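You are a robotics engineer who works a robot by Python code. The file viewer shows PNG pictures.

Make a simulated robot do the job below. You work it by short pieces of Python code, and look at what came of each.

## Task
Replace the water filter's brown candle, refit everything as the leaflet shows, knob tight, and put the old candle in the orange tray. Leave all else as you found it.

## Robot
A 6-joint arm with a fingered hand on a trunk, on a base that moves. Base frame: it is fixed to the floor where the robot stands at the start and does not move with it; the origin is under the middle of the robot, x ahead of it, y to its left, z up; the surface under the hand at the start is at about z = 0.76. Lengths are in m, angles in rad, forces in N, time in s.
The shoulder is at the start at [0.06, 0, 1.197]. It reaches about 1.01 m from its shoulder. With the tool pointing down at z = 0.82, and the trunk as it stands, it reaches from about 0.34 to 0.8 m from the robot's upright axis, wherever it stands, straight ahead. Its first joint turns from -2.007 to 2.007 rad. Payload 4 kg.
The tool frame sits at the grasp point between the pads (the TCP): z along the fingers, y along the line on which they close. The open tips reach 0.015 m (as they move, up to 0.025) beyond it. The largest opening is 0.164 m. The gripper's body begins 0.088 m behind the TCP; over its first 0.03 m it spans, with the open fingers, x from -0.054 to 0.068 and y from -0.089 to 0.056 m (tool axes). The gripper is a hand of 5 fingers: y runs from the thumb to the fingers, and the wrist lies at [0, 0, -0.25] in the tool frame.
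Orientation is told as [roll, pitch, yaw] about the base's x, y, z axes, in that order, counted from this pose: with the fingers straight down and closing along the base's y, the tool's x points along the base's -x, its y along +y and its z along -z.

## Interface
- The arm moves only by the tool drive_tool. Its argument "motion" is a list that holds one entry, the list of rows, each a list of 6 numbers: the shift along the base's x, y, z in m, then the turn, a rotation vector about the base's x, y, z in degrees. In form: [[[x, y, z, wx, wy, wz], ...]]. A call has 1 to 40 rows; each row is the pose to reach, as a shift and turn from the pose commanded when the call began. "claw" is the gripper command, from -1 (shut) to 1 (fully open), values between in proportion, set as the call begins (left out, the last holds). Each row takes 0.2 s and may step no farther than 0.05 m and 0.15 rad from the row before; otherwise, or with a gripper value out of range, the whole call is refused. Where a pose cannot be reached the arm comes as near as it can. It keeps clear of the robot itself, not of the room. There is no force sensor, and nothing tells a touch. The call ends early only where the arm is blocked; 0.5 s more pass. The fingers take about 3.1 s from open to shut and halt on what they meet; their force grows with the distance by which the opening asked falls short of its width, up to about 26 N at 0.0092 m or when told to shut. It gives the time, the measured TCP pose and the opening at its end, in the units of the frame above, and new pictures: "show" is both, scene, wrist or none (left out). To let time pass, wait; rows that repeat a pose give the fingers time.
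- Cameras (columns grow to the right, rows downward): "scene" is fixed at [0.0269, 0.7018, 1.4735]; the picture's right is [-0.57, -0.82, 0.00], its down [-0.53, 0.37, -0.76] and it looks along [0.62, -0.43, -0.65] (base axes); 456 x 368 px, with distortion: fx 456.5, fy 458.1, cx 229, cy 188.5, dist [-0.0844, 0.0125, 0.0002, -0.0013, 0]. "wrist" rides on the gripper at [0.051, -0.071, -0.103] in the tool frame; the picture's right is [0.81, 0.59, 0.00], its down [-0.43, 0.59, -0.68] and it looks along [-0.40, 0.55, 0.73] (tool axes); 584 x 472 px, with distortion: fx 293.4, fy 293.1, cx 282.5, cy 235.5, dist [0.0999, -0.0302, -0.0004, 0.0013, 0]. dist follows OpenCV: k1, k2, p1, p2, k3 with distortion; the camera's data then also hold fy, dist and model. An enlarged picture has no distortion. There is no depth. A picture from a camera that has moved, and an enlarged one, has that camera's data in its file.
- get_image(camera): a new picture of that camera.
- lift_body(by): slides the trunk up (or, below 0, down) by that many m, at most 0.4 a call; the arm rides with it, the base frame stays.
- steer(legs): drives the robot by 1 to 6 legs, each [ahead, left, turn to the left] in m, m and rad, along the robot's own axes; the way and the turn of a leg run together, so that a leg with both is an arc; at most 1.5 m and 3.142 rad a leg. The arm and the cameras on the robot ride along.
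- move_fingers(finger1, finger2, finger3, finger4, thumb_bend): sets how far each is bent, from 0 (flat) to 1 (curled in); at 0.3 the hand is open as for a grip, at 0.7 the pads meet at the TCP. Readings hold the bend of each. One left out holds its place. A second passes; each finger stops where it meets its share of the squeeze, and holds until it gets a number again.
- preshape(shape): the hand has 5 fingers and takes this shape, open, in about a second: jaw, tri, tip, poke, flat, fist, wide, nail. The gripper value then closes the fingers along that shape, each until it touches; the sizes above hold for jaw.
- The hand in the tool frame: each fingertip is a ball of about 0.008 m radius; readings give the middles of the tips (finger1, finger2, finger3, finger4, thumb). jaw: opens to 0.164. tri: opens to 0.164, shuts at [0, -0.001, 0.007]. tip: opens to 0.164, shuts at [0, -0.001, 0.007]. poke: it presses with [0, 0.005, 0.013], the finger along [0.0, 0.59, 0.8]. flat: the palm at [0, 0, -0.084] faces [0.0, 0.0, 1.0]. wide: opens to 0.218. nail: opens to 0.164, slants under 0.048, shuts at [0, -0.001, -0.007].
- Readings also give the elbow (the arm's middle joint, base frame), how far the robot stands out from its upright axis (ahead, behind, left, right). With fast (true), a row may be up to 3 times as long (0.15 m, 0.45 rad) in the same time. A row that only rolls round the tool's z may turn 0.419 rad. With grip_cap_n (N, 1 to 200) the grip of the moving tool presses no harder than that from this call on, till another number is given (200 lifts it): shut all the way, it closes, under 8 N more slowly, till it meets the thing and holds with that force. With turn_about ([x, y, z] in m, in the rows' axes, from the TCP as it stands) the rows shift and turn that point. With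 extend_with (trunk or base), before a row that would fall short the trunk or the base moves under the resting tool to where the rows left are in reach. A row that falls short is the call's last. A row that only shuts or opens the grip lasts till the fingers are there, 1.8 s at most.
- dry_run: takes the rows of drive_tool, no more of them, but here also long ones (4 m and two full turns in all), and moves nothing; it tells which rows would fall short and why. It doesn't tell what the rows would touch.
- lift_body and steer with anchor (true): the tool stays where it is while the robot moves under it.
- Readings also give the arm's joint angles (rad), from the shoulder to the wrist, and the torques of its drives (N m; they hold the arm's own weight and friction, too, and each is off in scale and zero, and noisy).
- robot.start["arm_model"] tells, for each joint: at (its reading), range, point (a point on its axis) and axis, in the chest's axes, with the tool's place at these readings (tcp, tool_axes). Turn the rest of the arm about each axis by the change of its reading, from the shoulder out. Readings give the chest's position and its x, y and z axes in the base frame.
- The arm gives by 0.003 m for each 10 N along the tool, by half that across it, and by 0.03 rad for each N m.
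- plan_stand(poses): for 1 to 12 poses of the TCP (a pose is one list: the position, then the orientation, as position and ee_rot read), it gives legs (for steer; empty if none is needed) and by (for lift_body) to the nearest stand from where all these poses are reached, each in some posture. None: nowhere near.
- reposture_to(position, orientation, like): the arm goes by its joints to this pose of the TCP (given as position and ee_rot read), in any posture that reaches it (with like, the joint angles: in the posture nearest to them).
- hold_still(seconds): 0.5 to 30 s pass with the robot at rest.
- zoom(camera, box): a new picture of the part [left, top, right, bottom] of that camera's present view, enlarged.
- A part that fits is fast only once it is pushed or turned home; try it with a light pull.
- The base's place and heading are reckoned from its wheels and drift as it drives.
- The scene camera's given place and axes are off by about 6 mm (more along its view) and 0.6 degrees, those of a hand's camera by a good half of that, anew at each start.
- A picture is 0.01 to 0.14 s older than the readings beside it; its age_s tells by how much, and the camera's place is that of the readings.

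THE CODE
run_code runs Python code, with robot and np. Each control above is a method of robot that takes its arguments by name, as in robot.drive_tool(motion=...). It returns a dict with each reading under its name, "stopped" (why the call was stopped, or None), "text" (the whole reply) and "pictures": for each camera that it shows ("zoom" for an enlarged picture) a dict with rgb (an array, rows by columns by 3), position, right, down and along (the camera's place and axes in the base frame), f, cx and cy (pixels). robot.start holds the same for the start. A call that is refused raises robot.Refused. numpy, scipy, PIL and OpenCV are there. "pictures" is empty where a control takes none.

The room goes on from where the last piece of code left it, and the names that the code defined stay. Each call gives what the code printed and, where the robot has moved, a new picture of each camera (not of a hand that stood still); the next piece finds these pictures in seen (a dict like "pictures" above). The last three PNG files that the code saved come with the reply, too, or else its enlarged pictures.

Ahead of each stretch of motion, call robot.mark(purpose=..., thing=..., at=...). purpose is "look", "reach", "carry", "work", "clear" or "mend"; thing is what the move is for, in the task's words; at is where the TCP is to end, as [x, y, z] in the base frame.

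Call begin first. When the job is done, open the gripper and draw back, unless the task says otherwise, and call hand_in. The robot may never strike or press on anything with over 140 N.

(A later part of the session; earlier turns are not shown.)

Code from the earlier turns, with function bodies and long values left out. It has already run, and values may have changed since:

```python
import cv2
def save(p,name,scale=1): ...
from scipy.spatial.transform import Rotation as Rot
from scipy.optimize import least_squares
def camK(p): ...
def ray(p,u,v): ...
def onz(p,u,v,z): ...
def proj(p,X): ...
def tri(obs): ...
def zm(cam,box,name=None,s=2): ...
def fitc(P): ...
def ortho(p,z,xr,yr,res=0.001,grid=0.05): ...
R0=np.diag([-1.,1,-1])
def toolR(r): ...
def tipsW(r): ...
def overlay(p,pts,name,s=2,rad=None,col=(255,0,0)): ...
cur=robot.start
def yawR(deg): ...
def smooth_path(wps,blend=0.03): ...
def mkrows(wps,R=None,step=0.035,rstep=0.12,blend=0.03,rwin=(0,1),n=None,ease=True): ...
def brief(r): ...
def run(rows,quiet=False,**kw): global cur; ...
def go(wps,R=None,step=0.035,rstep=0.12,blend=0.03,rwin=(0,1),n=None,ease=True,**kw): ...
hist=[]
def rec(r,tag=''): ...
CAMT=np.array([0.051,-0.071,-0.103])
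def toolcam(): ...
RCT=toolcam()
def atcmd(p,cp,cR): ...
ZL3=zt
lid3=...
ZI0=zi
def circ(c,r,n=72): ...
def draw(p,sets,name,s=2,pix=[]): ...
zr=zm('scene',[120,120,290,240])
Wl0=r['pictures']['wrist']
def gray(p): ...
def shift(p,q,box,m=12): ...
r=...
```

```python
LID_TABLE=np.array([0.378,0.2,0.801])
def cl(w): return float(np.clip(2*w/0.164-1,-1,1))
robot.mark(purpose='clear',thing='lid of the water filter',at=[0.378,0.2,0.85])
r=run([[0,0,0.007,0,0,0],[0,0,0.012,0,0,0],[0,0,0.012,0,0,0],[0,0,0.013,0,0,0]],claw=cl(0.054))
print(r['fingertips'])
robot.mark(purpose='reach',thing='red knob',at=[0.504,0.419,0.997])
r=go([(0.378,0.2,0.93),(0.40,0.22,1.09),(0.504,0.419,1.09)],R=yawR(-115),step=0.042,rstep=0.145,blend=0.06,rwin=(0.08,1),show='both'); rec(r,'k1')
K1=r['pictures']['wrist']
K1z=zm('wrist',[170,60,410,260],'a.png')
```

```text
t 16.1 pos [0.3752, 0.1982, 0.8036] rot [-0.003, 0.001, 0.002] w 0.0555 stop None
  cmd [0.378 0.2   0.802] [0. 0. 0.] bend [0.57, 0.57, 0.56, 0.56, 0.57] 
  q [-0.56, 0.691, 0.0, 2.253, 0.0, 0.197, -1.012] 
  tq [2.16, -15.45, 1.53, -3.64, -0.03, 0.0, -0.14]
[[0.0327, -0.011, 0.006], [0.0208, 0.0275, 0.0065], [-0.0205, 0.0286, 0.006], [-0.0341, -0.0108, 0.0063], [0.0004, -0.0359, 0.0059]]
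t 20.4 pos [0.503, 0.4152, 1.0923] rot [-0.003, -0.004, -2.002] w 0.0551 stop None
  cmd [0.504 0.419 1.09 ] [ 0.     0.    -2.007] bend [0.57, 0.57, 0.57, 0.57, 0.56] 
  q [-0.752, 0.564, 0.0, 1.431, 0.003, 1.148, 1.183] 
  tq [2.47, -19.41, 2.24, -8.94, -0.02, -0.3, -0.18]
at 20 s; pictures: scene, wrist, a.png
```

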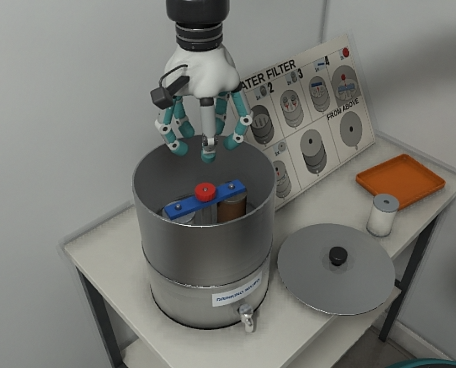

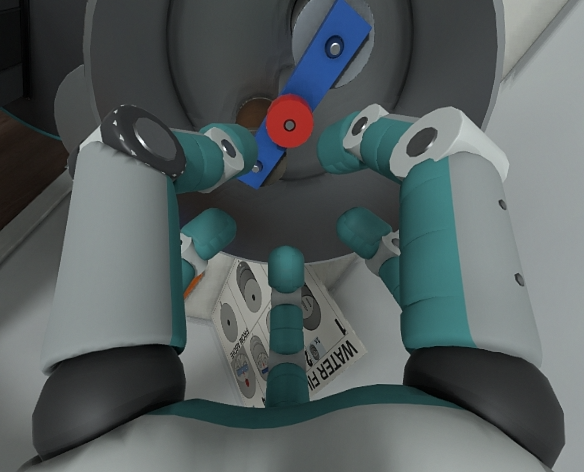

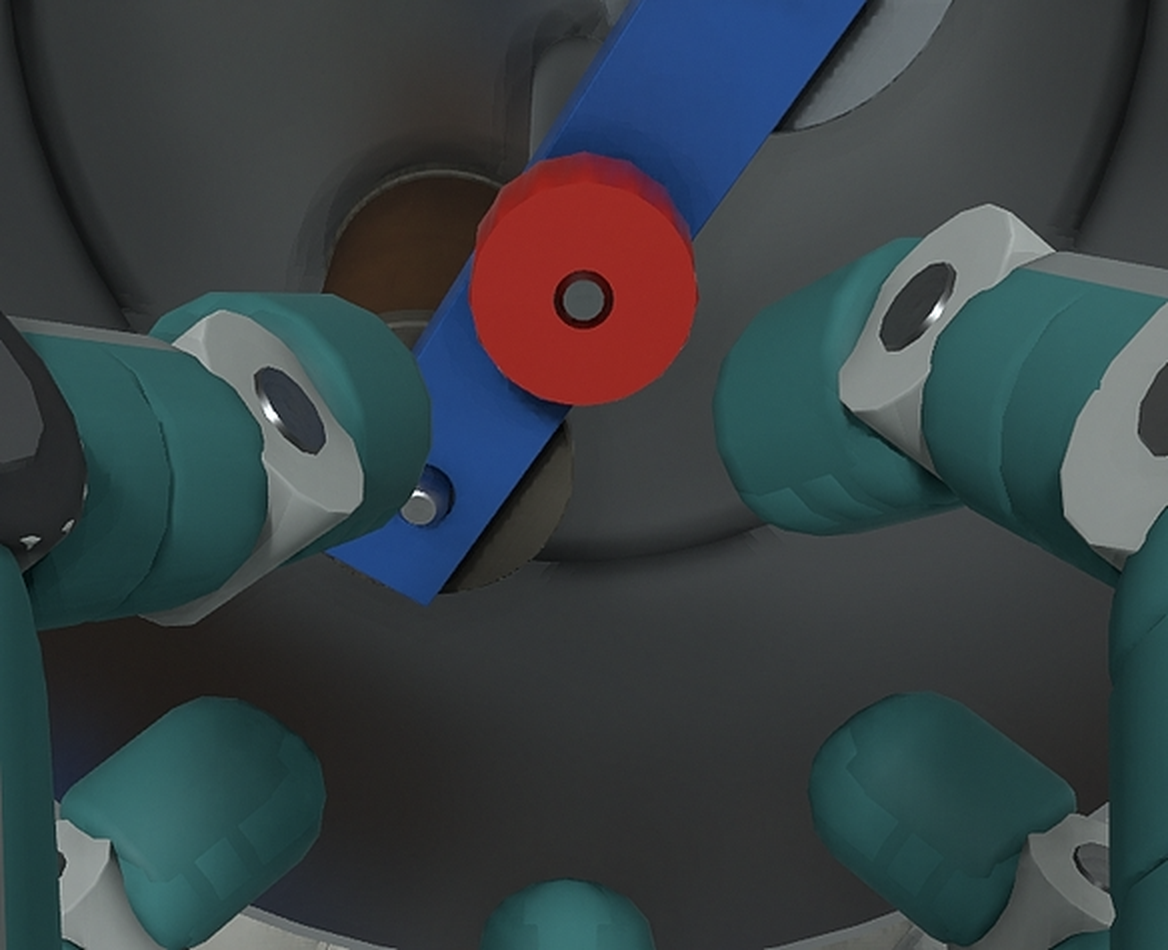

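```python
def crops(items,name,half=14,out=336):
    # items: list of (pic,u,v) ; shows crops with centre coordinates as ticks
    tiles=[]
    for p,u,v in items:
        h=half*p['f']/293.4 if half>0 else -half
        s=out/(2*h)
        M=np.array([[s,0,out/2-s*u],[0,s,out/2-s*v]])
        t=cv2.warpAffine(p['rgb'],M,(out,out),flags=cv2.INTER_CUBIC)
        t=np.clip(t.astype(float)*1.4,0,255).astype(np.uint8)
        cv2.drawMarker(t,(out//2,out//2),(0,255,0),0,10,1)
        tiles.append(t)
    while len(tiles)%3: tiles.append(np.zeros_like(tiles[0]))
    save(np.vstack([np.hstack(tiles[i:i+3]) for i in range(0,len(tiles),3)]),name)
def zat(cam,u,v,w=None):
    W,H=(584,472) if cam=='wrist' else (456,368)
    w=w or W/6; h=w*H/W
    l=int(np.clip(u-w/2,0,W-w)); t=int(np.clip(v-h/2,0,H-h))
    return zm(cam,[l,t,int(l+w),int(t+h)])
def transfer(p,u,v,q):
    c,r=ray(p,u,v); return proj(q,np.array(q['position'])+r)[0]
V={}
V['k1']=dict(full=K1,h=hist[-1],z=[zat('wrist',335,46),zat('wrist',289,125),zat('wrist',257,168)])
r=go([(0.504,0.419,1.05)],R=yawR(-165),rstep=0.145,show='wrist',ease=False); rec(r,'k2')
K2=r['pictures']['wrist']
PL=np.array([0.508,0.469,0.981]);PC=np.array([0.504,0.419,0.993]);PR=np.array([0.5,0.369,0.981])
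V['k2']=dict(full=K2,h=hist[-1],z=[zat('wrist',*proj(K2,X)[0]) for X in (PL,PC,PR)])
items=[(z,*transfer(K1,*uv,z)) for z,uv in zip(V['k1']['z'],[(335,46.5),(289.8,125.5),(257,167.5)])]
items+=[(z,*proj(z,X)[0]) for z,X in zip(V['k2']['z'],(PL,PC,PR))]
print([(round(u,1),round(v,1)) for _,u,v in items])
crops(items,'a.png',half=20)
```

```text
t 22.2 pos [0.5045, 0.4181, 1.0509] rot [-0.001, -0.001, -2.881] w 0.0551 stop None
  cmd [0.504 0.419 1.05 ] [ 0.    0.   -2.88] bend [0.57, 0.57, 0.57, 0.57, 0.56] 
  q [-0.754, 0.609, 0.0, 1.468, 0.0, 1.063, 2.065] 
  tq [2.3, -20.59, 3.27, -8.8, -0.03, -0.23, -0.18]
[(np.float64(294.1), np.float64(241.8)), (np.float64(299.6), np.float64(242.8)), (np.float64(294.6), np.float64(238.0)), (np.float64(294.6), np.float64(239.2)), (np.float64(295.4), np.float64(242.0)), (np.float64(296.4), np.float64(240.1))]
at 22 s; pictures: scene, wrist, a.png
```

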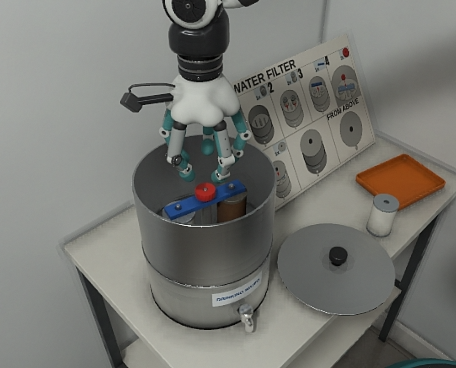

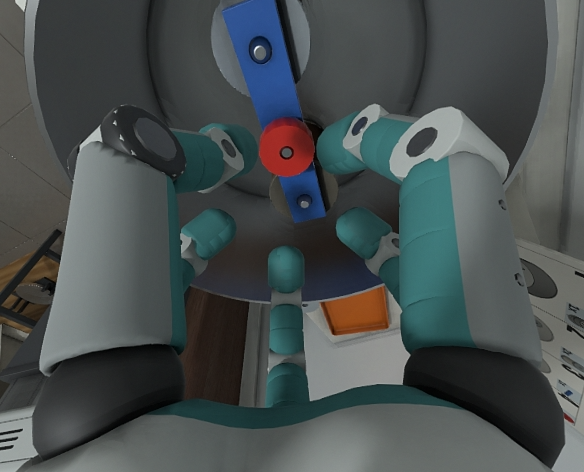

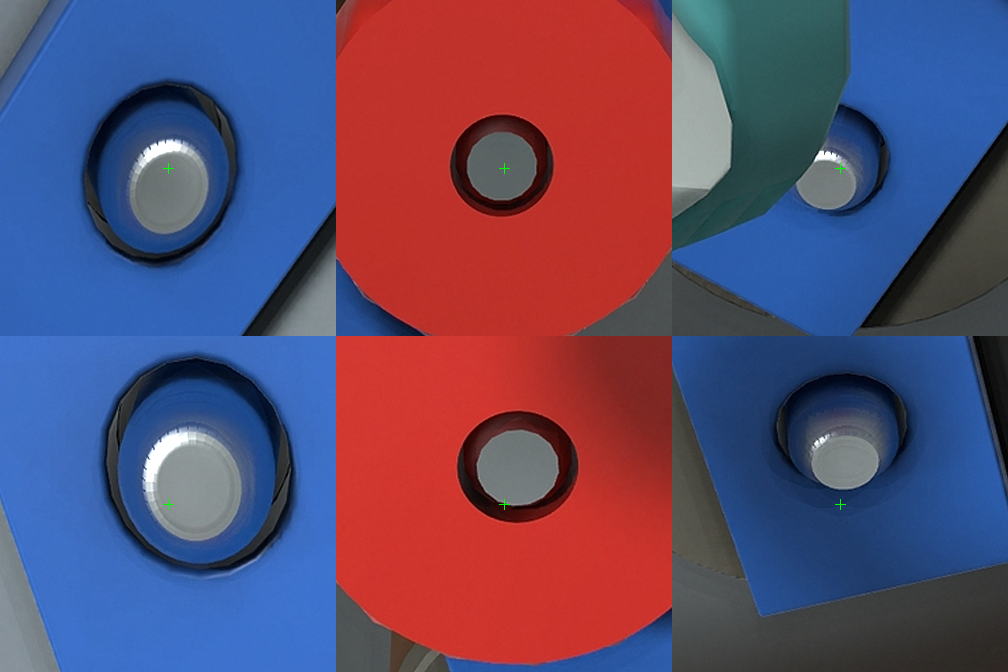

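```python
OBS=[]  # (view, feature, zoom pic, u, v)
def pick(view,names,items,picks,half=20,out=336):
    for nm,(p,u,v),pk in zip(names,items,picks):
        if pk is None: continue
        h=half*p['f']/293.4 if half>0 else -half; s=out/(2*h)
        OBS.append((view,nm,p,u+((pk[0]%out)-out/2)/s,v+((pk[1]%out)-out/2)/s))
pick('k1','LCR',items[:3],[(169,190),(501.5,165.5),(826,184)])
pick('k2','LCR',items[3:],[(194,491),(517,468),(845,462)])
r=go([(0.504,0.419,1.02)],R=yawR(-210),rstep=0.145,show='wrist',ease=False); rec(r,'k3')
K3=r['pictures']['wrist']
V['k3']=dict(full=K3,h=hist[-1],z=[zat('wrist',*proj(K3,X)[0]) for X in (PL,PC,PR)])
items=[(z,*proj(z,X)[0]) for z,X in zip(V['k3']['z'],(PL,PC,PR))]
items+=[(ZI0,268/2,409/2),(ZI0,457/2,298/2),(ZI0,642/2,266/2)]
crops(items[:3],'a.png',half=20); crops(items[3:],'b.png',half=-20)
```

```text
t 23.8 pos [0.5027, 0.4185, 1.0214] rot [0.001, -0.005, 2.617] w 0.0551 stop None
  cmd [0.504 0.419 1.02 ] [0.    0.    2.618] bend [0.57, 0.57, 0.57, 0.57, 0.56] 
  q [-0.754, 0.644, 0.0, 1.487, 0.005, 1.012, 2.847] 
  tq [1.98, -20.55, 2.04, -8.95, -0.12, -0.14, -0.17]
at 24 s; pictures: scene, wrist, a.png, b.png
```

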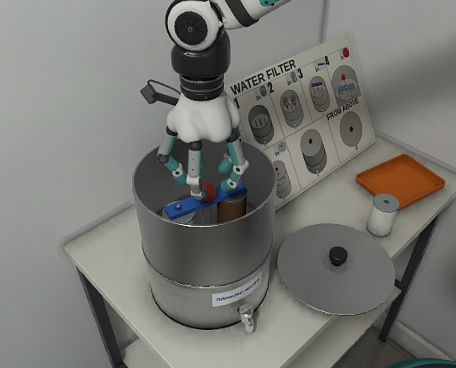

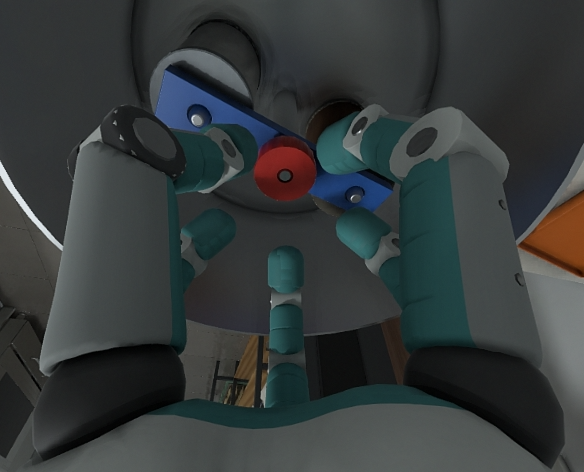

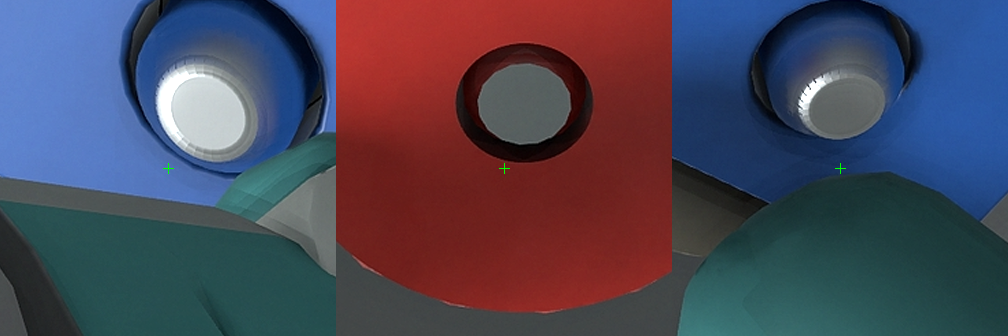

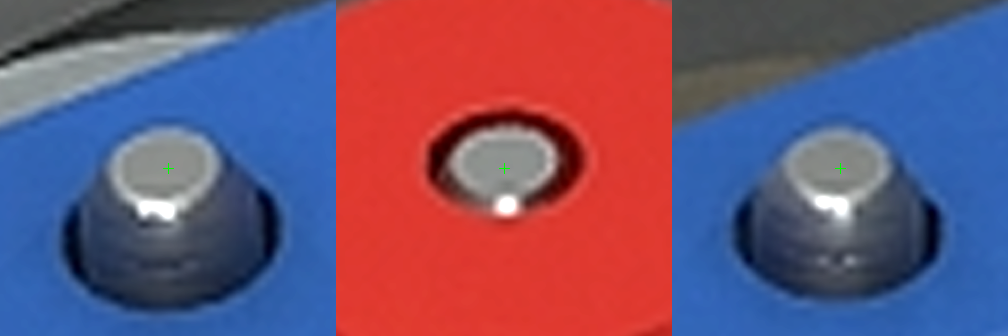

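```python
pick('k3','LCR',items[:3],[(208,113),(524.5,104),(845,108)])
pick('scene','LCR',items[3:],[(163,162),(503,162),(836,162)],half=-20)
def viewpose(h,mode):
    if mode=='cmd': return h['cp'],h['cR'].as_matrix()@R0
    if mode=='read': return np.array(h['r']['position']),toolR(h['r'])
    w=h['r']['pictures']['wrist']; A=np.array([w['right'],w['down'],w['along']]); Rt=A.T@RCT
    U,_,Vt=np.linalg.svd(Rt); Rt=U@Vt
    return np.array(w['position'])-Rt@CAMT,Rt
U,_,Vt=np.linalg.svd(RCT); RCT=U@Vt
for k in V:
    print(k,[np.round(viewpose(V[k]['h'],m)[0],4) for m in ('cmd','read','cam')],[np.round(Rot.from_matrix(viewpose(V[k]['h'],m)[1]@R0).as_euler('xyz'),4) for m in ('read','cam')])
def wcam(p,tp,Rt,cal):
    q=dict(p); A=Rot.from_rotvec(cal[:3]).as_matrix()@RCT@Rt.T
    q['position']=tp+Rt@(CAMT+cal[3:6]); q['right'],q['down'],q['along']=A; return q
def fproj(p,X):
    R=np.array([p['right'],p['down'],p['along']]); x=R@(X-p['position'])
    if 'dist' in p: return proj(p,X)[0]
    return np.array([p['f']*x[0]/x[2]+p['cx'],p['f']*x[1]/x[2]+p['cy']])
def BA(mode,init,sp=0.0007,sr=0.002,verbose=True):
    obs=[o for o in OBS if o[0]!='scene' and o[1] in init]
    views=sorted(set(o[0] for o in obs)); feats=list(init)
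    poses={v:viewpose(V[v]['h'],mode) for v in views}
    def unpack(x): return x[:6],x[6:6+3*len(feats)].reshape(-1,3),x[6+3*len(feats):].reshape(-1,6)
    def f(x):
        cal,P,D=unpack(x); res=[cal[:3]/0.006,cal[3:]/0.0035,(D[:,:3]/sp).ravel(),(D[:,3:]/sr).ravel()]
        for v,n,p,u,w in obs:
            d=D[views.index(v)]; tp,Rt=poses[v]
            q=wcam(p,tp+d[:3],Rot.from_rotvec(d[3:]).as_matrix()@Rt,cal)
            res.append((fproj(q,P[feats.index(n)])-[u,w])/(p['f']/293.4)/0.15)
        return np.concatenate(res)
    x0=np.r_[np.zeros(6),np.array([init[n] for n in feats]).ravel(),np.zeros(6*len(views))]
    s=least_squares(f,x0,x_scale=1e-3); cal,P,D=unpack(s.x)
    cov=np.linalg.inv(s.jac.T@s.jac); sd=np.sqrt(np.diag(cov))
    if verbose:
        print(mode,'cost',round(2*s.cost,1),'n',len(s.fun)-len(s.x),'cal',np.round(cal,4),'sd',np.round(sd[:6],4))
        for i,n in enumerate(feats): print('  ',n,np.round(P[i],4),np.round(sd[6+3*i:9+3*i],4))
    return cal,dict(zip(feats,P)),dict(zip(views,D))
for m in ('cmd','read','cam'):
    cal,P,D=BA(m,dict(L=PL,C=PC,R=PR)); print('   LR',np.linalg.norm(P['L']-P['R']),np.degrees(np.arctan2(*(P['L']-P['R'])[1::-1])))
```

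```text
k1 [array([0.504, 0.419, 1.09 ]), array([0.503 , 0.4152, 1.0923]), array([0.5031, 0.4171, 1.0923])] [array([-0.003, -0.004, -2.002]), array([-0.0036, -0.0049, -2.002 ])]
k2 [array([0.504, 0.419, 1.05 ]), array([0.5045, 0.4181, 1.0509]), array([0.5019, 0.4161, 1.0497])] [array([-1.000e-03, -1.000e-03, -2.881e+00]), array([ 2.6000e-03, -2.8000e-03, -2.8829e+00])]
k3 [array([0.504, 0.419, 1.02 ]), array([0.5027, 0.4185, 1.0214]), array([0.5012, 0.4171, 1.0219])] [array([ 1.000e-03, -5.000e-03,  2.617e+00]), array([ 0.0035, -0.0063,  2.6166])]
cmd cost 6.3 n 9 cal [ 0.0011  0.0019  0.0012 -0.0016 -0.      0.    ] sd [0.0055 0.0048 0.0051 0.0013 0.0014 0.0035]
   L [0.5096 0.4711 0.9726] [0.0008 0.001  0.0044]
   C [0.5055 0.4207 0.9844] [0.0007 0.0007 0.0043]
   R [0.5015 0.3702 0.9719] [0.0008 0.001  0.0045]
   LR 0.10125075858691811 85.39617117876956
read cost 4.1 n 9 cal [ 0.001  -0.0012 -0.0013  0.0001 -0.0004 -0.0001] sd [0.0054 0.0048 0.0051 0.0013 0.0015 0.0035]
   L [0.5103 0.4698 0.9718] [0.0008 0.001  0.0044]
   C [0.5062 0.4188 0.9841] [0.0007 0.0007 0.0043]
   R [0.5023 0.3681 0.972 ] [0.0008 0.001  0.0045]
   LR 0.10200958700554652 85.50728288408196
cam cost 13.3 n 9 cal [ 0.0013 -0.0004 -0.0011 -0.0012 -0.0018  0.0001] sd [0.0054 0.0048 0.0051 0.0013 0.0014 0.0035]
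   L [0.5076 0.4699 0.9727] [0.0008 0.001  0.0044]
   C [0.5035 0.4193 0.9849] [0.0007 0.0007 0.0043]
   R [0.4995 0.3689 0.9729] [0.0008 0.001  0.0045]
   LR 0.10140562885236348 85.42434787533624
at 24 s; pictures: none, as the robot has not moved
```

```python
FZ=zm('wrist',[170,90,410,320],'a.png')
FS=zm('scene',[160,140,250,215],'b.png')
print(cur['fingertips'],FZ['rgb'].shape)
```

```text
[[0.0344, -0.0113, 0.0058], [0.0208, 0.0275, 0.0065], [-0.0213, 0.0279, 0.0059], [-0.0341, -0.0108, 0.0063], [0.0004, -0.0359, 0.0059]] (475, 584, 3)
at 24 s; pictures: a.png, b.png
```

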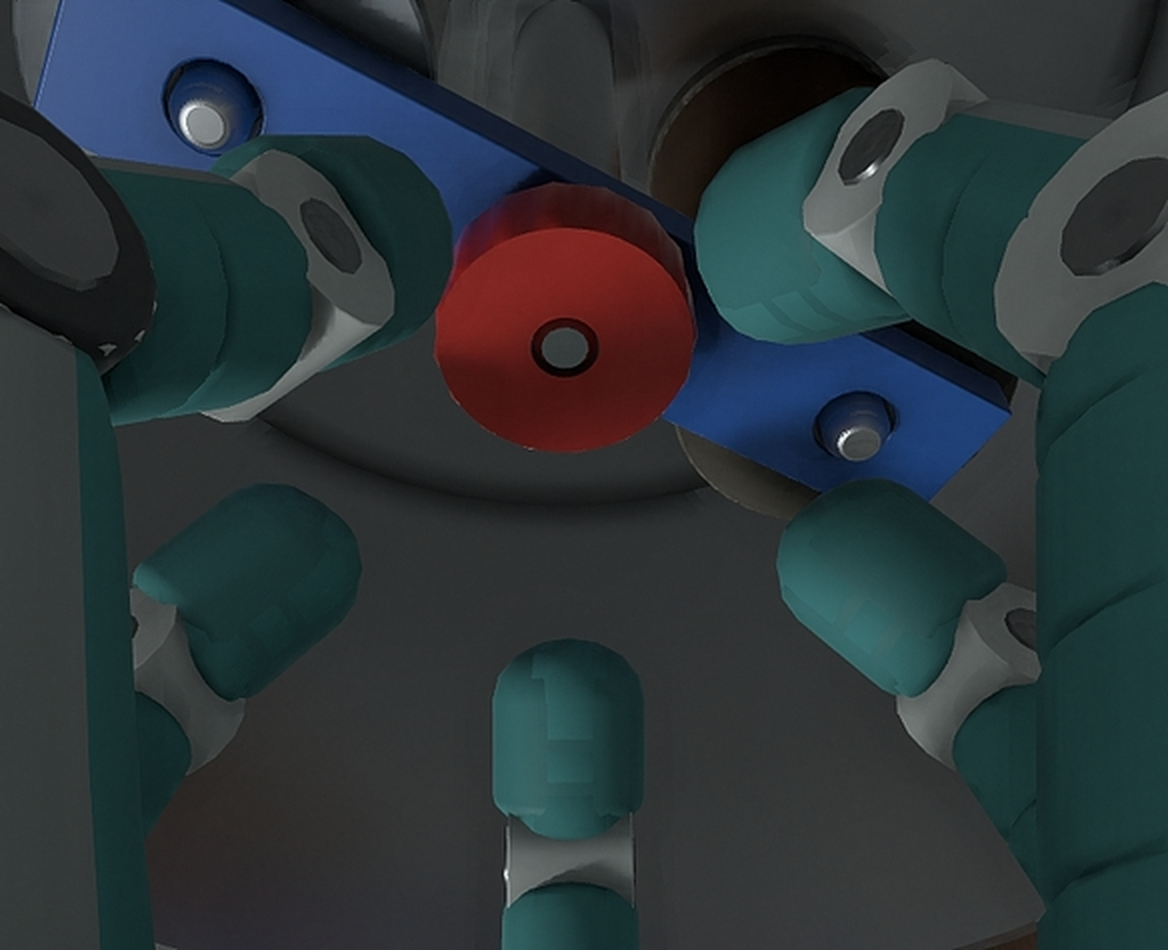

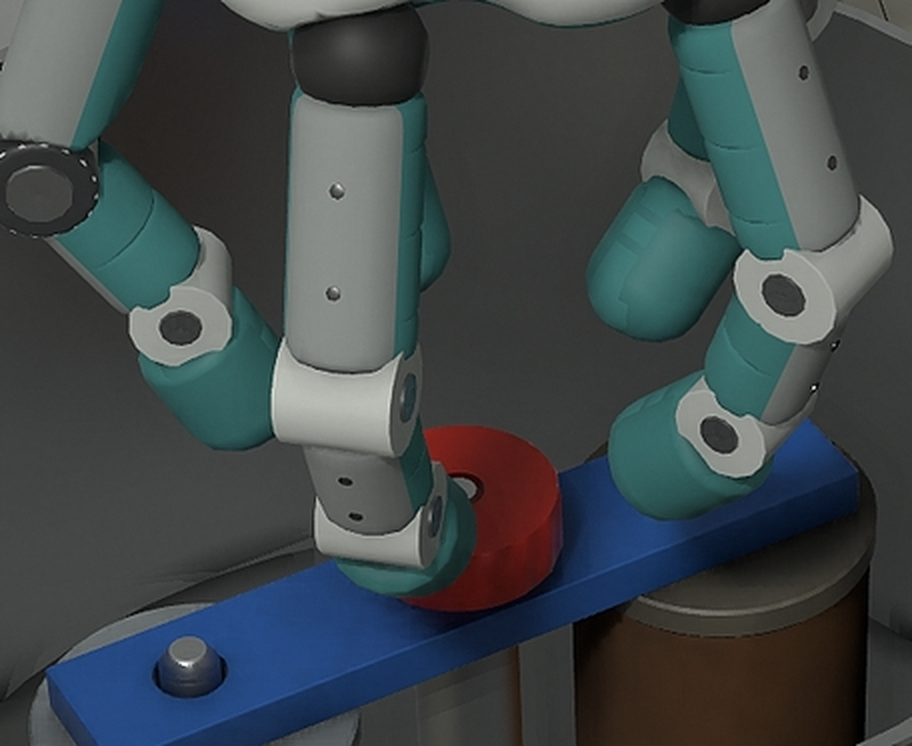

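```python
sil={270:[(270,135),(320,136),(368,138),(405,155),(437,190),(452,235),(450,275)],
-18:[(810,110),(735,152),(708,190),(695,232),(700,280),(715,310),(745,336),(790,344),(840,338)],
54:[(950,515),(905,484),(870,479),(830,492),(795,520),(778,555),(781,590),(800,618),(850,660)],
126:[(493,740),(495,685),(510,660),(540,643),(570,639),(605,645),(632,665),(643,695),(643,750)],
198:[(190,525),(235,490),(270,484),(310,495),(345,522),(360,555),(357,590),(335,622),(290,660)]}
def tipres(p,sil,cal,g,dr=None):
    re,ze,al,Rc,rho=g; out=[]
    A=Rot.from_rotvec(cal[:3]).as_matrix()@RCT; c=CAMT+cal[3:6]
    ph=np.linspace(0,2*np.pi,48,endpoint=False)
    for k,(ang,pts) in enumerate(sil.items()):
        a=np.radians(ang); er=np.array([np.cos(a),np.sin(a),0]); et=np.array([-np.sin(a),np.cos(a),0]); ez=np.array([0,0,1.])
        ax=-np.sin(al)*er+np.cos(al)*ez; nn=np.cross(ax,et)
        E=(re+(0 if dr is None else dr[k]))*er+ze*ez-rho*ax
        ring=(Rc-rho)*(np.outer(np.cos(ph),et)+np.outer(np.sin(ph),nn))
        core=np.vstack([E+ring-s*ax for s in np.linspace(0,0.016,17)])-c
        for u,v in pts:
            d=A.T@np.array([((u+.5)/2-.5-p['cx'])/p['f'],((v+.5)/2-.5-p['cy'])/p['f'],1]); d/=np.linalg.norm(d)
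            out.append(np.linalg.norm(core-np.outer(core@d,d),axis=1).min()-rho)
    return np.array(out)
def BA2(mode,init,sp=0.0007,sr=0.002):
    obs=[o for o in OBS if o[0]!='scene' and o[1] in init]
    views=sorted(set(o[0] for o in obs)); feats=list(init); nf=len(feats)
    poses={v:viewpose(V[v]['h'],mode) for v in views}
    def unpack(x): return x[:6],x[6:11],x[11:16],x[16:16+3*nf].reshape(-1,3),x[16+3*nf:].reshape(-1,6)
    def f(x):
        cal,g,dr,P,D=unpack(x); res=[cal[:3]/0.006,cal[3:]/0.0035,dr/0.0003,(D[:,:3]/sp).ravel(),(D[:,3:]/sr).ravel(),tipres(FZ,sil,cal,g,dr)/0.0003]
        for v,n,p,u,w in obs:
            d=D[views.index(v)]; tp,Rt=poses[v]
            q=wcam(p,tp+d[:3],Rot.from_rotvec(d[3:]).as_matrix()@Rt,cal)
            res.append((fproj(q,P[feats.index(n)])-[u,w])/(p['f']/293.4)/0.15)
        return np.concatenate(res)
    x0=np.r_[np.zeros(6),[0.029,0.014,0.8,0.0105,0.007],np.zeros(5),np.array([init[n] for n in feats]).ravel(),np.zeros(6*len(views))]
    s=least_squares(f,x0,x_scale=1e-3); cal,g,dr,P,D=unpack(s.x)
    sd=np.sqrt(np.diag(np.linalg.inv(s.jac.T@s.jac)))
    print(mode,'cost',round(2*s.cost,1),'n',len(s.fun)-len(s.x),'cal',np.round(cal,4),'sd',np.round(sd[:6],4)); print('  g',np.round(g,4),np.round(dr,4))
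    re,ze,al,Rc,rho=g
    print('  lowest z',ze-rho*np.cos(al)+(Rc-rho)*np.sin(al)+rho,'innermost r',re+rho*np.sin(al)-(Rc-rho)*np.cos(al)-rho,'at z',ze-rho*np.cos(al)-(Rc-rho)*np.sin(al),' axis z at r=.0354',ze-(0.0354-re)/np.tan(al))
    for i,n in enumerate(feats): print('  ',n,np.round(P[i],4))
    return cal,dict(zip(feats,P)),dict(zip(views,D)),g
for m in ('read','cmd'): cal,P,D,G=BA2(m,P)
```

```text
read cost 92.8 n 47 cal [ 0.0053  0.0014 -0.0077 -0.0009 -0.0004 -0.0001] sd [0.0045 0.0031 0.0019 0.001  0.0013 0.0035]
  g [0.0328 0.0169 0.6086 0.01   0.0073] [-0.0006  0.0004  0.0002 -0.0001  0.0001]
  lowest z 0.019790630367932424 innermost r 0.027404541303286054 at z 0.00934706122935339  axis z at r=.0354 0.013161789017308998
   L [0.5099 0.4691 0.9745]
   C [0.5055 0.4189 0.9867]
   R [0.5013 0.3689 0.9751]
cmd cost 90.6 n 47 cal [ 0.0073  0.0055 -0.0057 -0.0012  0.0011  0.    ] sd [0.0045 0.0032 0.002  0.001  0.0013 0.0035]
  g [0.0321 0.0146 0.6119 0.0099 0.0074] [-0.0007  0.0004  0.0002 -0.      0.0001]
  lowest z 0.01738196364357114 innermost r 0.026940921856276053 at z 0.007133644849415427  axis z at r=.0354 0.009936458990870714
   L [0.5104 0.4698 0.9761]
   C [0.506  0.4203 0.9878]
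   R [0.5017 0.3707 0.9759]
at 24 s; pictures: none, as the robot has not moved
```

```python
CAL=cal.copy(); CAL[5]=-0.0015
PTS={k:v+[0,0,0.0015] for k,v in P.items()}; DV=D
def vcam(view,p=None):
    h=V[view]['h']; tp,Rt=viewpose(h,'cmd'); d=DV.get(view,np.zeros(6))
    return wcam(p if p is not None else V[view]['full'],tp+d[:3],Rot.from_rotvec(d[3:]).as_matrix()@Rt,CAL)
def px2(u,v): return (u+.5)/2-.5,(v+.5)/2-.5
F3=vcam('k3',FZ); F1=vcam('k1',K1z)
ktop=[(436,345),(445,392),(480,428),(530,449),(600,447),(650,428),(685,385),(697,335),(680,283),(630,240),(565,227),(500,243),(455,285)]
kbot=[(462,240),(485,210),(520,192),(560,182),(605,186),(650,208)]
for z in [0.985,0.988,0.99,0.992]: print('ktop',z,fitc(np.array([onz(F3,*px2(u,v),z) for u,v in ktop])))
for z in [0.97,0.973,0.976,0.979]:
    Q=np.array([onz(F3,*px2(u,v),z) for u,v in kbot]); print('kbot',z,np.round(np.hypot(*(Q[:,:2]-PTS['C'][:2]).T),4))
# bar corners: k3 view and k1 view
print('corner R (back)',tri([(F3,*px2(1010,412)),(F1,*px2(428,603))]))
F2=vcam('k2'); F3f=vcam('k3'); F1f=vcam('k1')
print(PTS)
save(K2['rgb'][0:240,190:370],'a.png',4); save(K3['rgb'][40:230,130:410],'b.png',4); save(K1['rgb'][0:210,210:400],'c.png',4)
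```

```text
ktop 0.985 (array([0.50353135, 0.41913306, 0.01705305]), np.float64(0.0005235741305996272))
ktop 0.988 (array([0.50520439, 0.41989246, 0.01668856]), np.float64(0.0005123832182962439))
ktop 0.99 (array([0.50631976, 0.42039873, 0.01644556]), np.float64(0.0005049226100843629))
ktop 0.992 (array([0.50743512, 0.420905  , 0.01620257]), np.float64(0.000497462001883258))
kbot 0.97 [0.0149 0.0142 0.0133 0.0132 0.0137 0.0148]
kbot 0.973 [0.0152 0.015  0.0145 0.0146 0.0149 0.0156]
kbot 0.976 [0.0157 0.016  0.0157 0.0159 0.0162 0.0165]
kbot 0.979 [0.0163 0.017  0.017  0.0173 0.0175 0.0175]
corner R (back) (array([0.51258757, 0.35038043, 0.97145667]), [array([-0.2, -0.1]), array([-0.1,  0.2])])
{'L': array([0.51041927, 0.46975746, 0.97764844]), 'C': array([0.50597044, 0.42026038, 0.98929739]), 'R': array([0.5016819 , 0.37069832, 0.97741775])}
at 24 s; pictures: a.png, b.png, c.png
```

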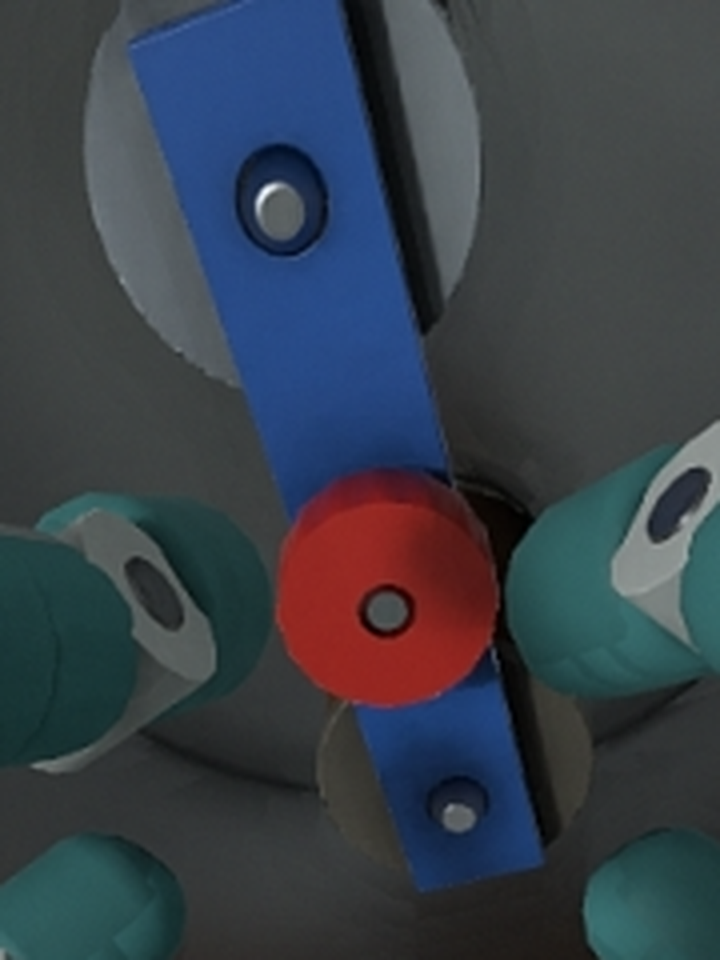

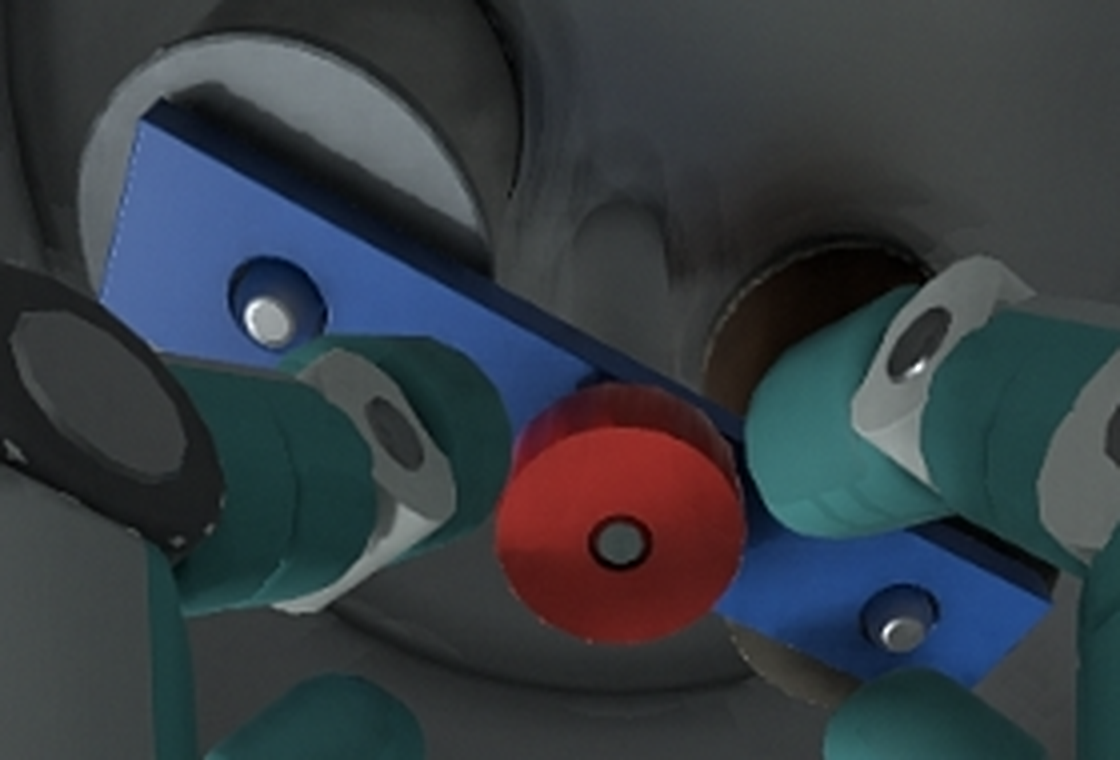

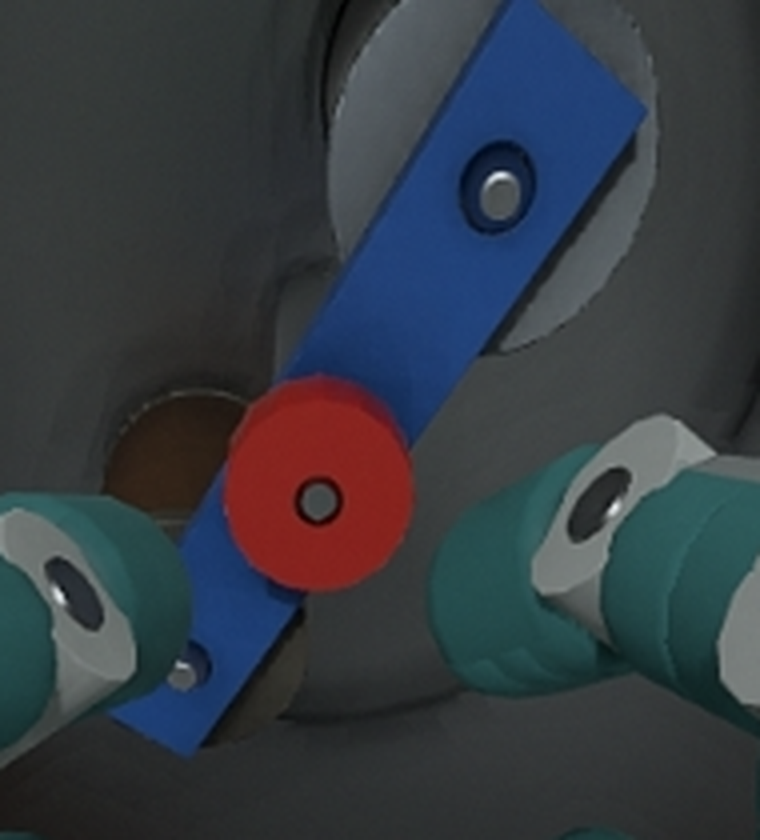

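```python
KN=np.array([0.506,0.4202,0.990])
r=go([KN],R=yawR(-213),step=0.012,claw=cl(0.05),quiet=True)
r=run([[0]*6]*2,claw=-1,show='both'); rec(r,'kgrip'); print(r['fingertips'])
KG=zm('wrist',[200,140,380,300],'a.png')
zs=zm('scene',[160,155,250,230],'b.png')
```

```text
t 26.4 pos [0.5056, 0.4197, 0.9907] rot [0.001, -0.001, 2.57] w 0.0289 stop None
  cmd [0.506  0.4202 0.99  ] [0.    0.    2.566] bend [0.64, 0.64, 0.64, 0.64, 0.62] 
  q [-0.752, 0.691, 0.0, 1.492, 0.003, 0.958, 2.894] 
  tq [1.58, -21.84, 2.46, -7.9, -0.24, 0.12, -0.2]
[[0.0204, -0.0065, 0.0065], [0.0135, 0.0161, 0.0061], [-0.013, 0.0175, 0.006], [-0.0215, -0.0058, 0.0061], [0.0001, -0.0221, 0.0057]]
at 26 s; pictures: scene, wrist, a.png, b.png
```

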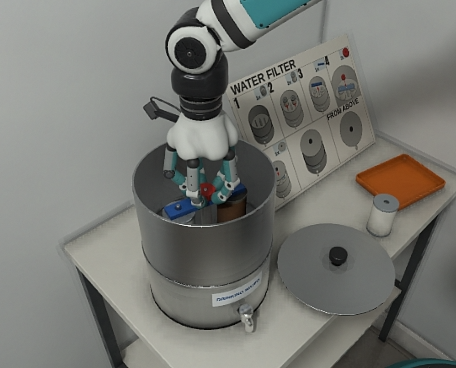

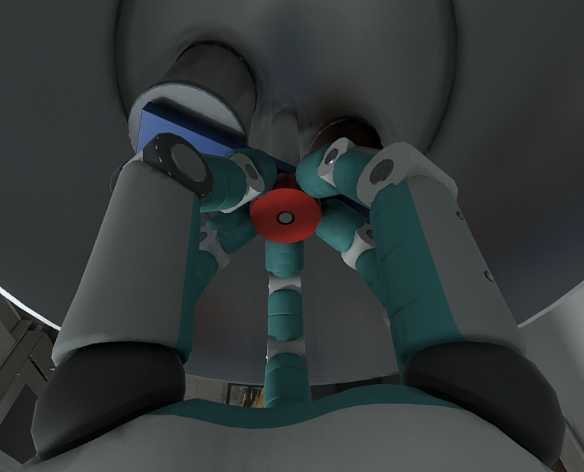

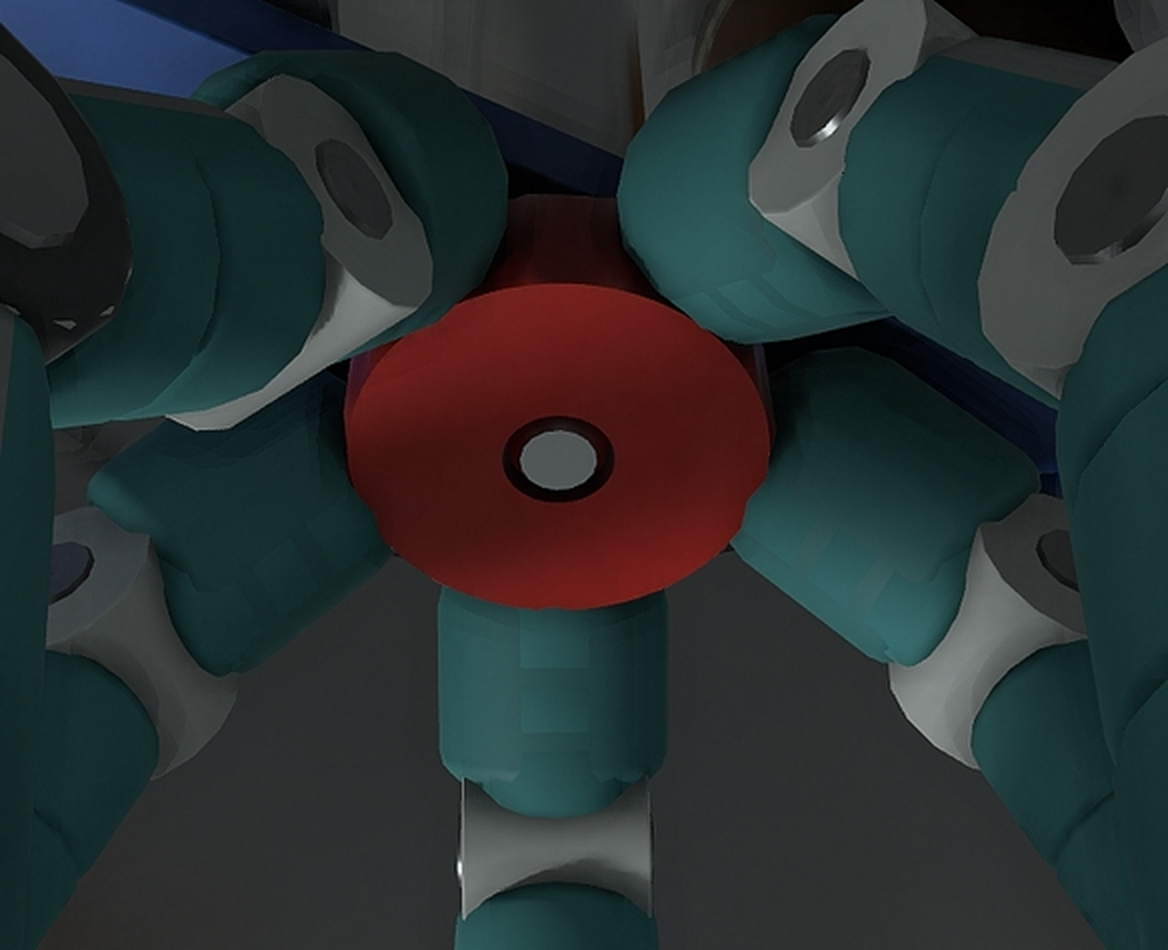

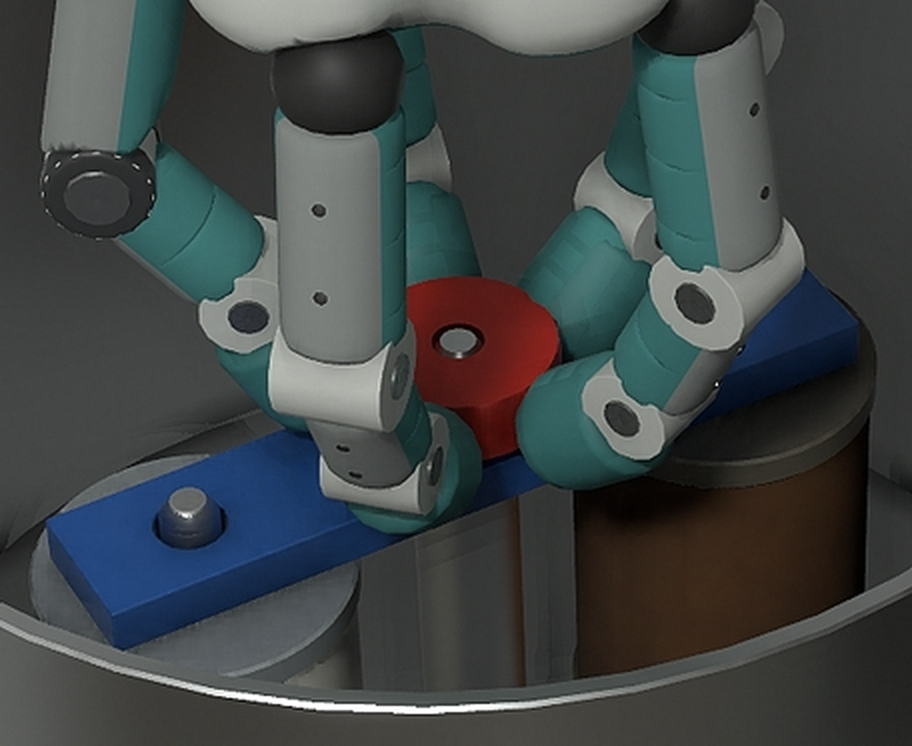

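```python
YAW=-213.
def roll(deg,step=20,dz=0,**kw):
    global YAW
    n=int(np.ceil(abs(deg)/step))
    rows=[[0,0,dz*i/n,0,0,deg*i/n] for i in range(1,n+1)]
    r=run(rows,**kw)
    if r['stopped'] is None: YAW+=deg
    else:
        y=np.degrees(r['ee_rot'][2]); q=r['joint angles']; y0=-np.degrees(q[0]+q[6])-90; YAW=y+360*round((y0-y)/360)
    return r
robot.mark(purpose='work',thing='red knob',at=list(KN))
SREF=zs
r=roll(60,step=10,show='both'); rec(r,'kturn1'); print(r['fingertips'])
z=zm('wrist',[200,140,380,300],'a.png')
zs=zm('scene',[160,155,250,230],'b.png')
```

```text
t 28.1 pos [0.5058, 0.4199, 0.9909] rot [0.004, -0.001, -2.666] w 0.029 stop None
  cmd [0.506  0.4202 0.99  ] [ 0.    0.   -2.67] bend [0.64, 0.64, 0.64, 0.64, 0.62] 
  q [-0.756, 0.691, 0.0, 1.492, -0.003, 0.956, 1.854] 
  tq [2.59, -21.66, 1.9, -8.41, -0.11, 0.3, -0.25]
[[0.0204, -0.0065, 0.0065], [0.0135, 0.0161, 0.0061], [-0.013, 0.0175, 0.006], [-0.0205, -0.0066, 0.0061], [0.0001, -0.0221, 0.0057]]
at 28 s; pictures: scene, wrist, a.png, b.png
```

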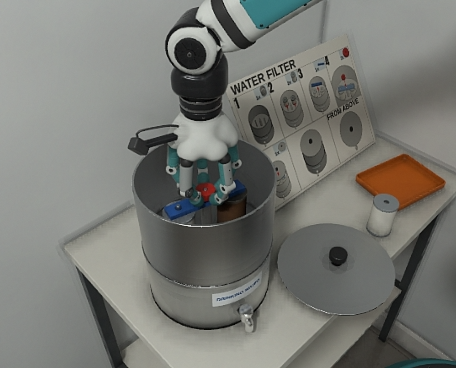

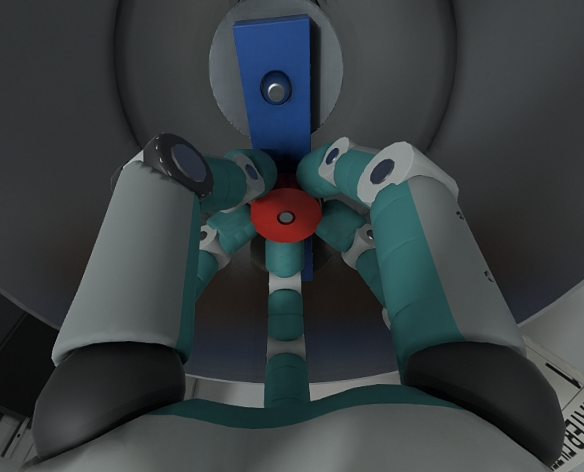

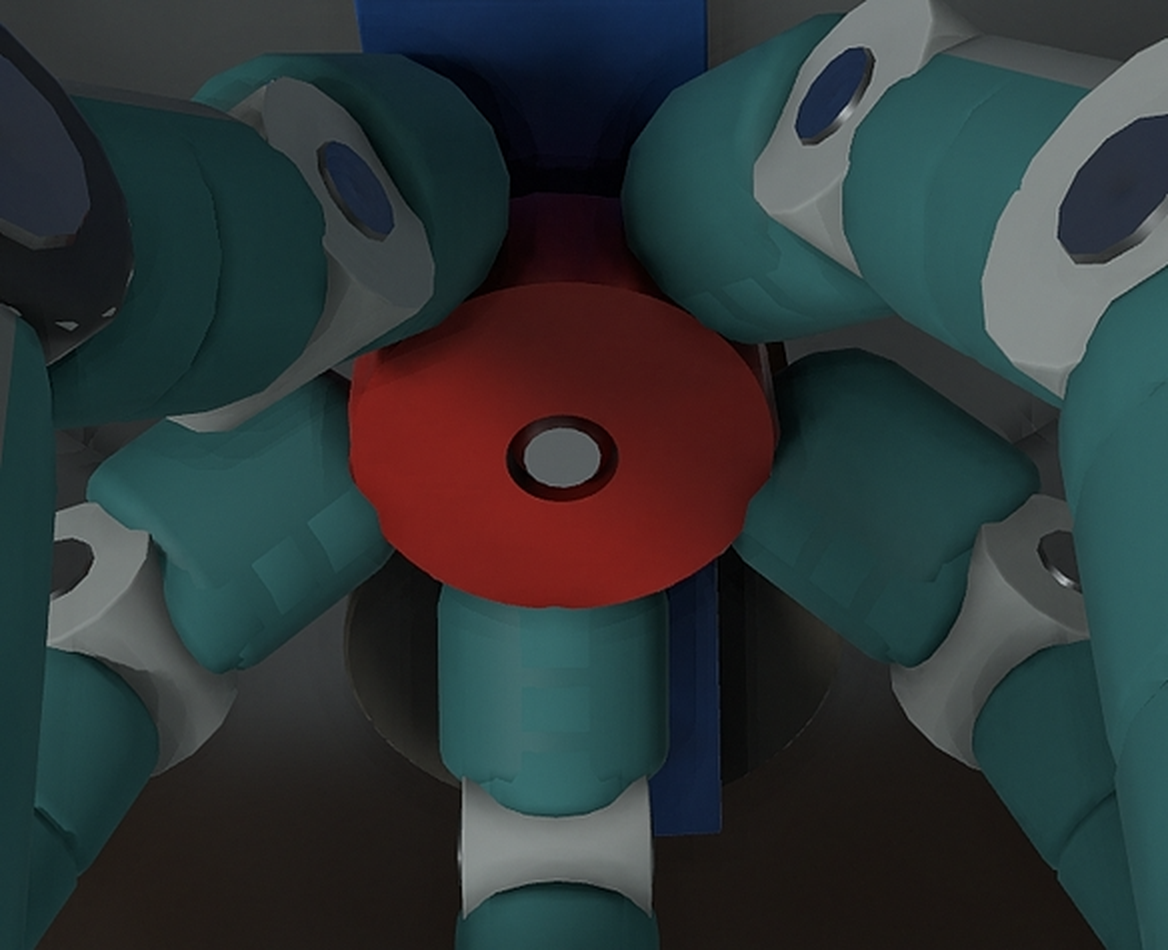

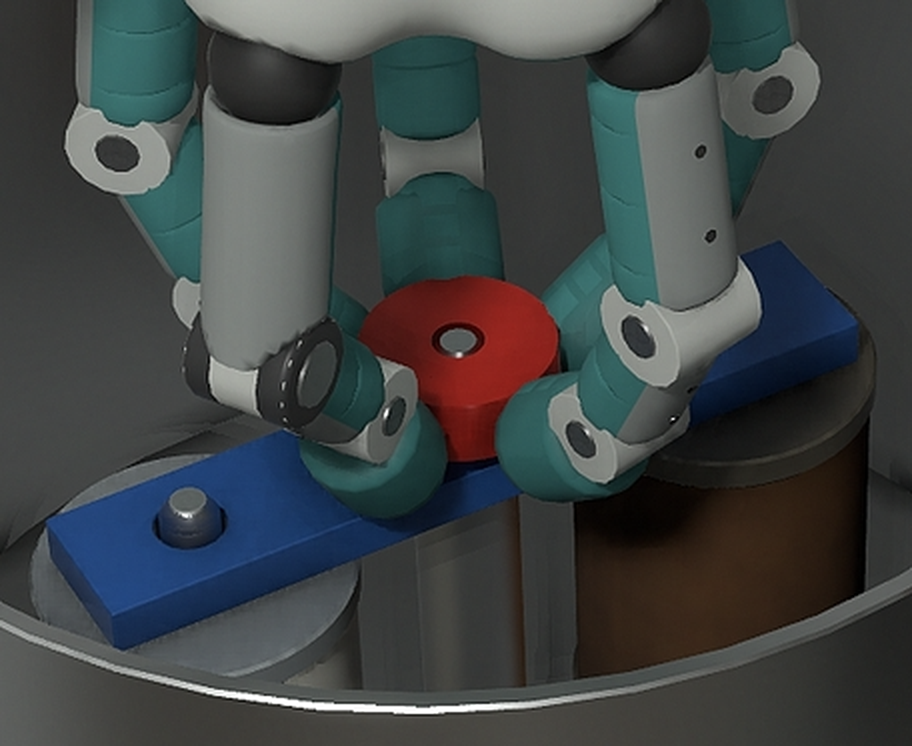

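```python
r=roll(273,step=21,show='both'); rec(r,'kturn2'); print(YAW,r['fingertips'])
z=zm('wrist',[200,140,380,300],'a.png')
zs=zm('scene',[160,155,250,230],'b.png')
```

```text
t 31.2 pos [0.5055, 0.4202, 0.9923] rot [0.004, 0.001, 2.093] w 0.0289 stop None
  cmd [0.506  0.4202 0.99  ] [0.    0.    2.094] bend [0.64, 0.64, 0.64, 0.64, 0.63] 
  q [-0.754, 0.693, 0.0, 1.489, 0.002, 0.962, -2.913] 
  tq [2.75, -19.82, 2.38, -7.87, -0.28, 0.02, -0.25]
120.0 [[0.0204, -0.0054, 0.0059], [0.0125, 0.0169, 0.0055], [-0.0145, 0.0164, 0.0058], [-0.0205, -0.0066, 0.0061], [-0.0006, -0.0208, 0.0067]]
at 31 s; pictures: scene, wrist, a.png, b.png
```

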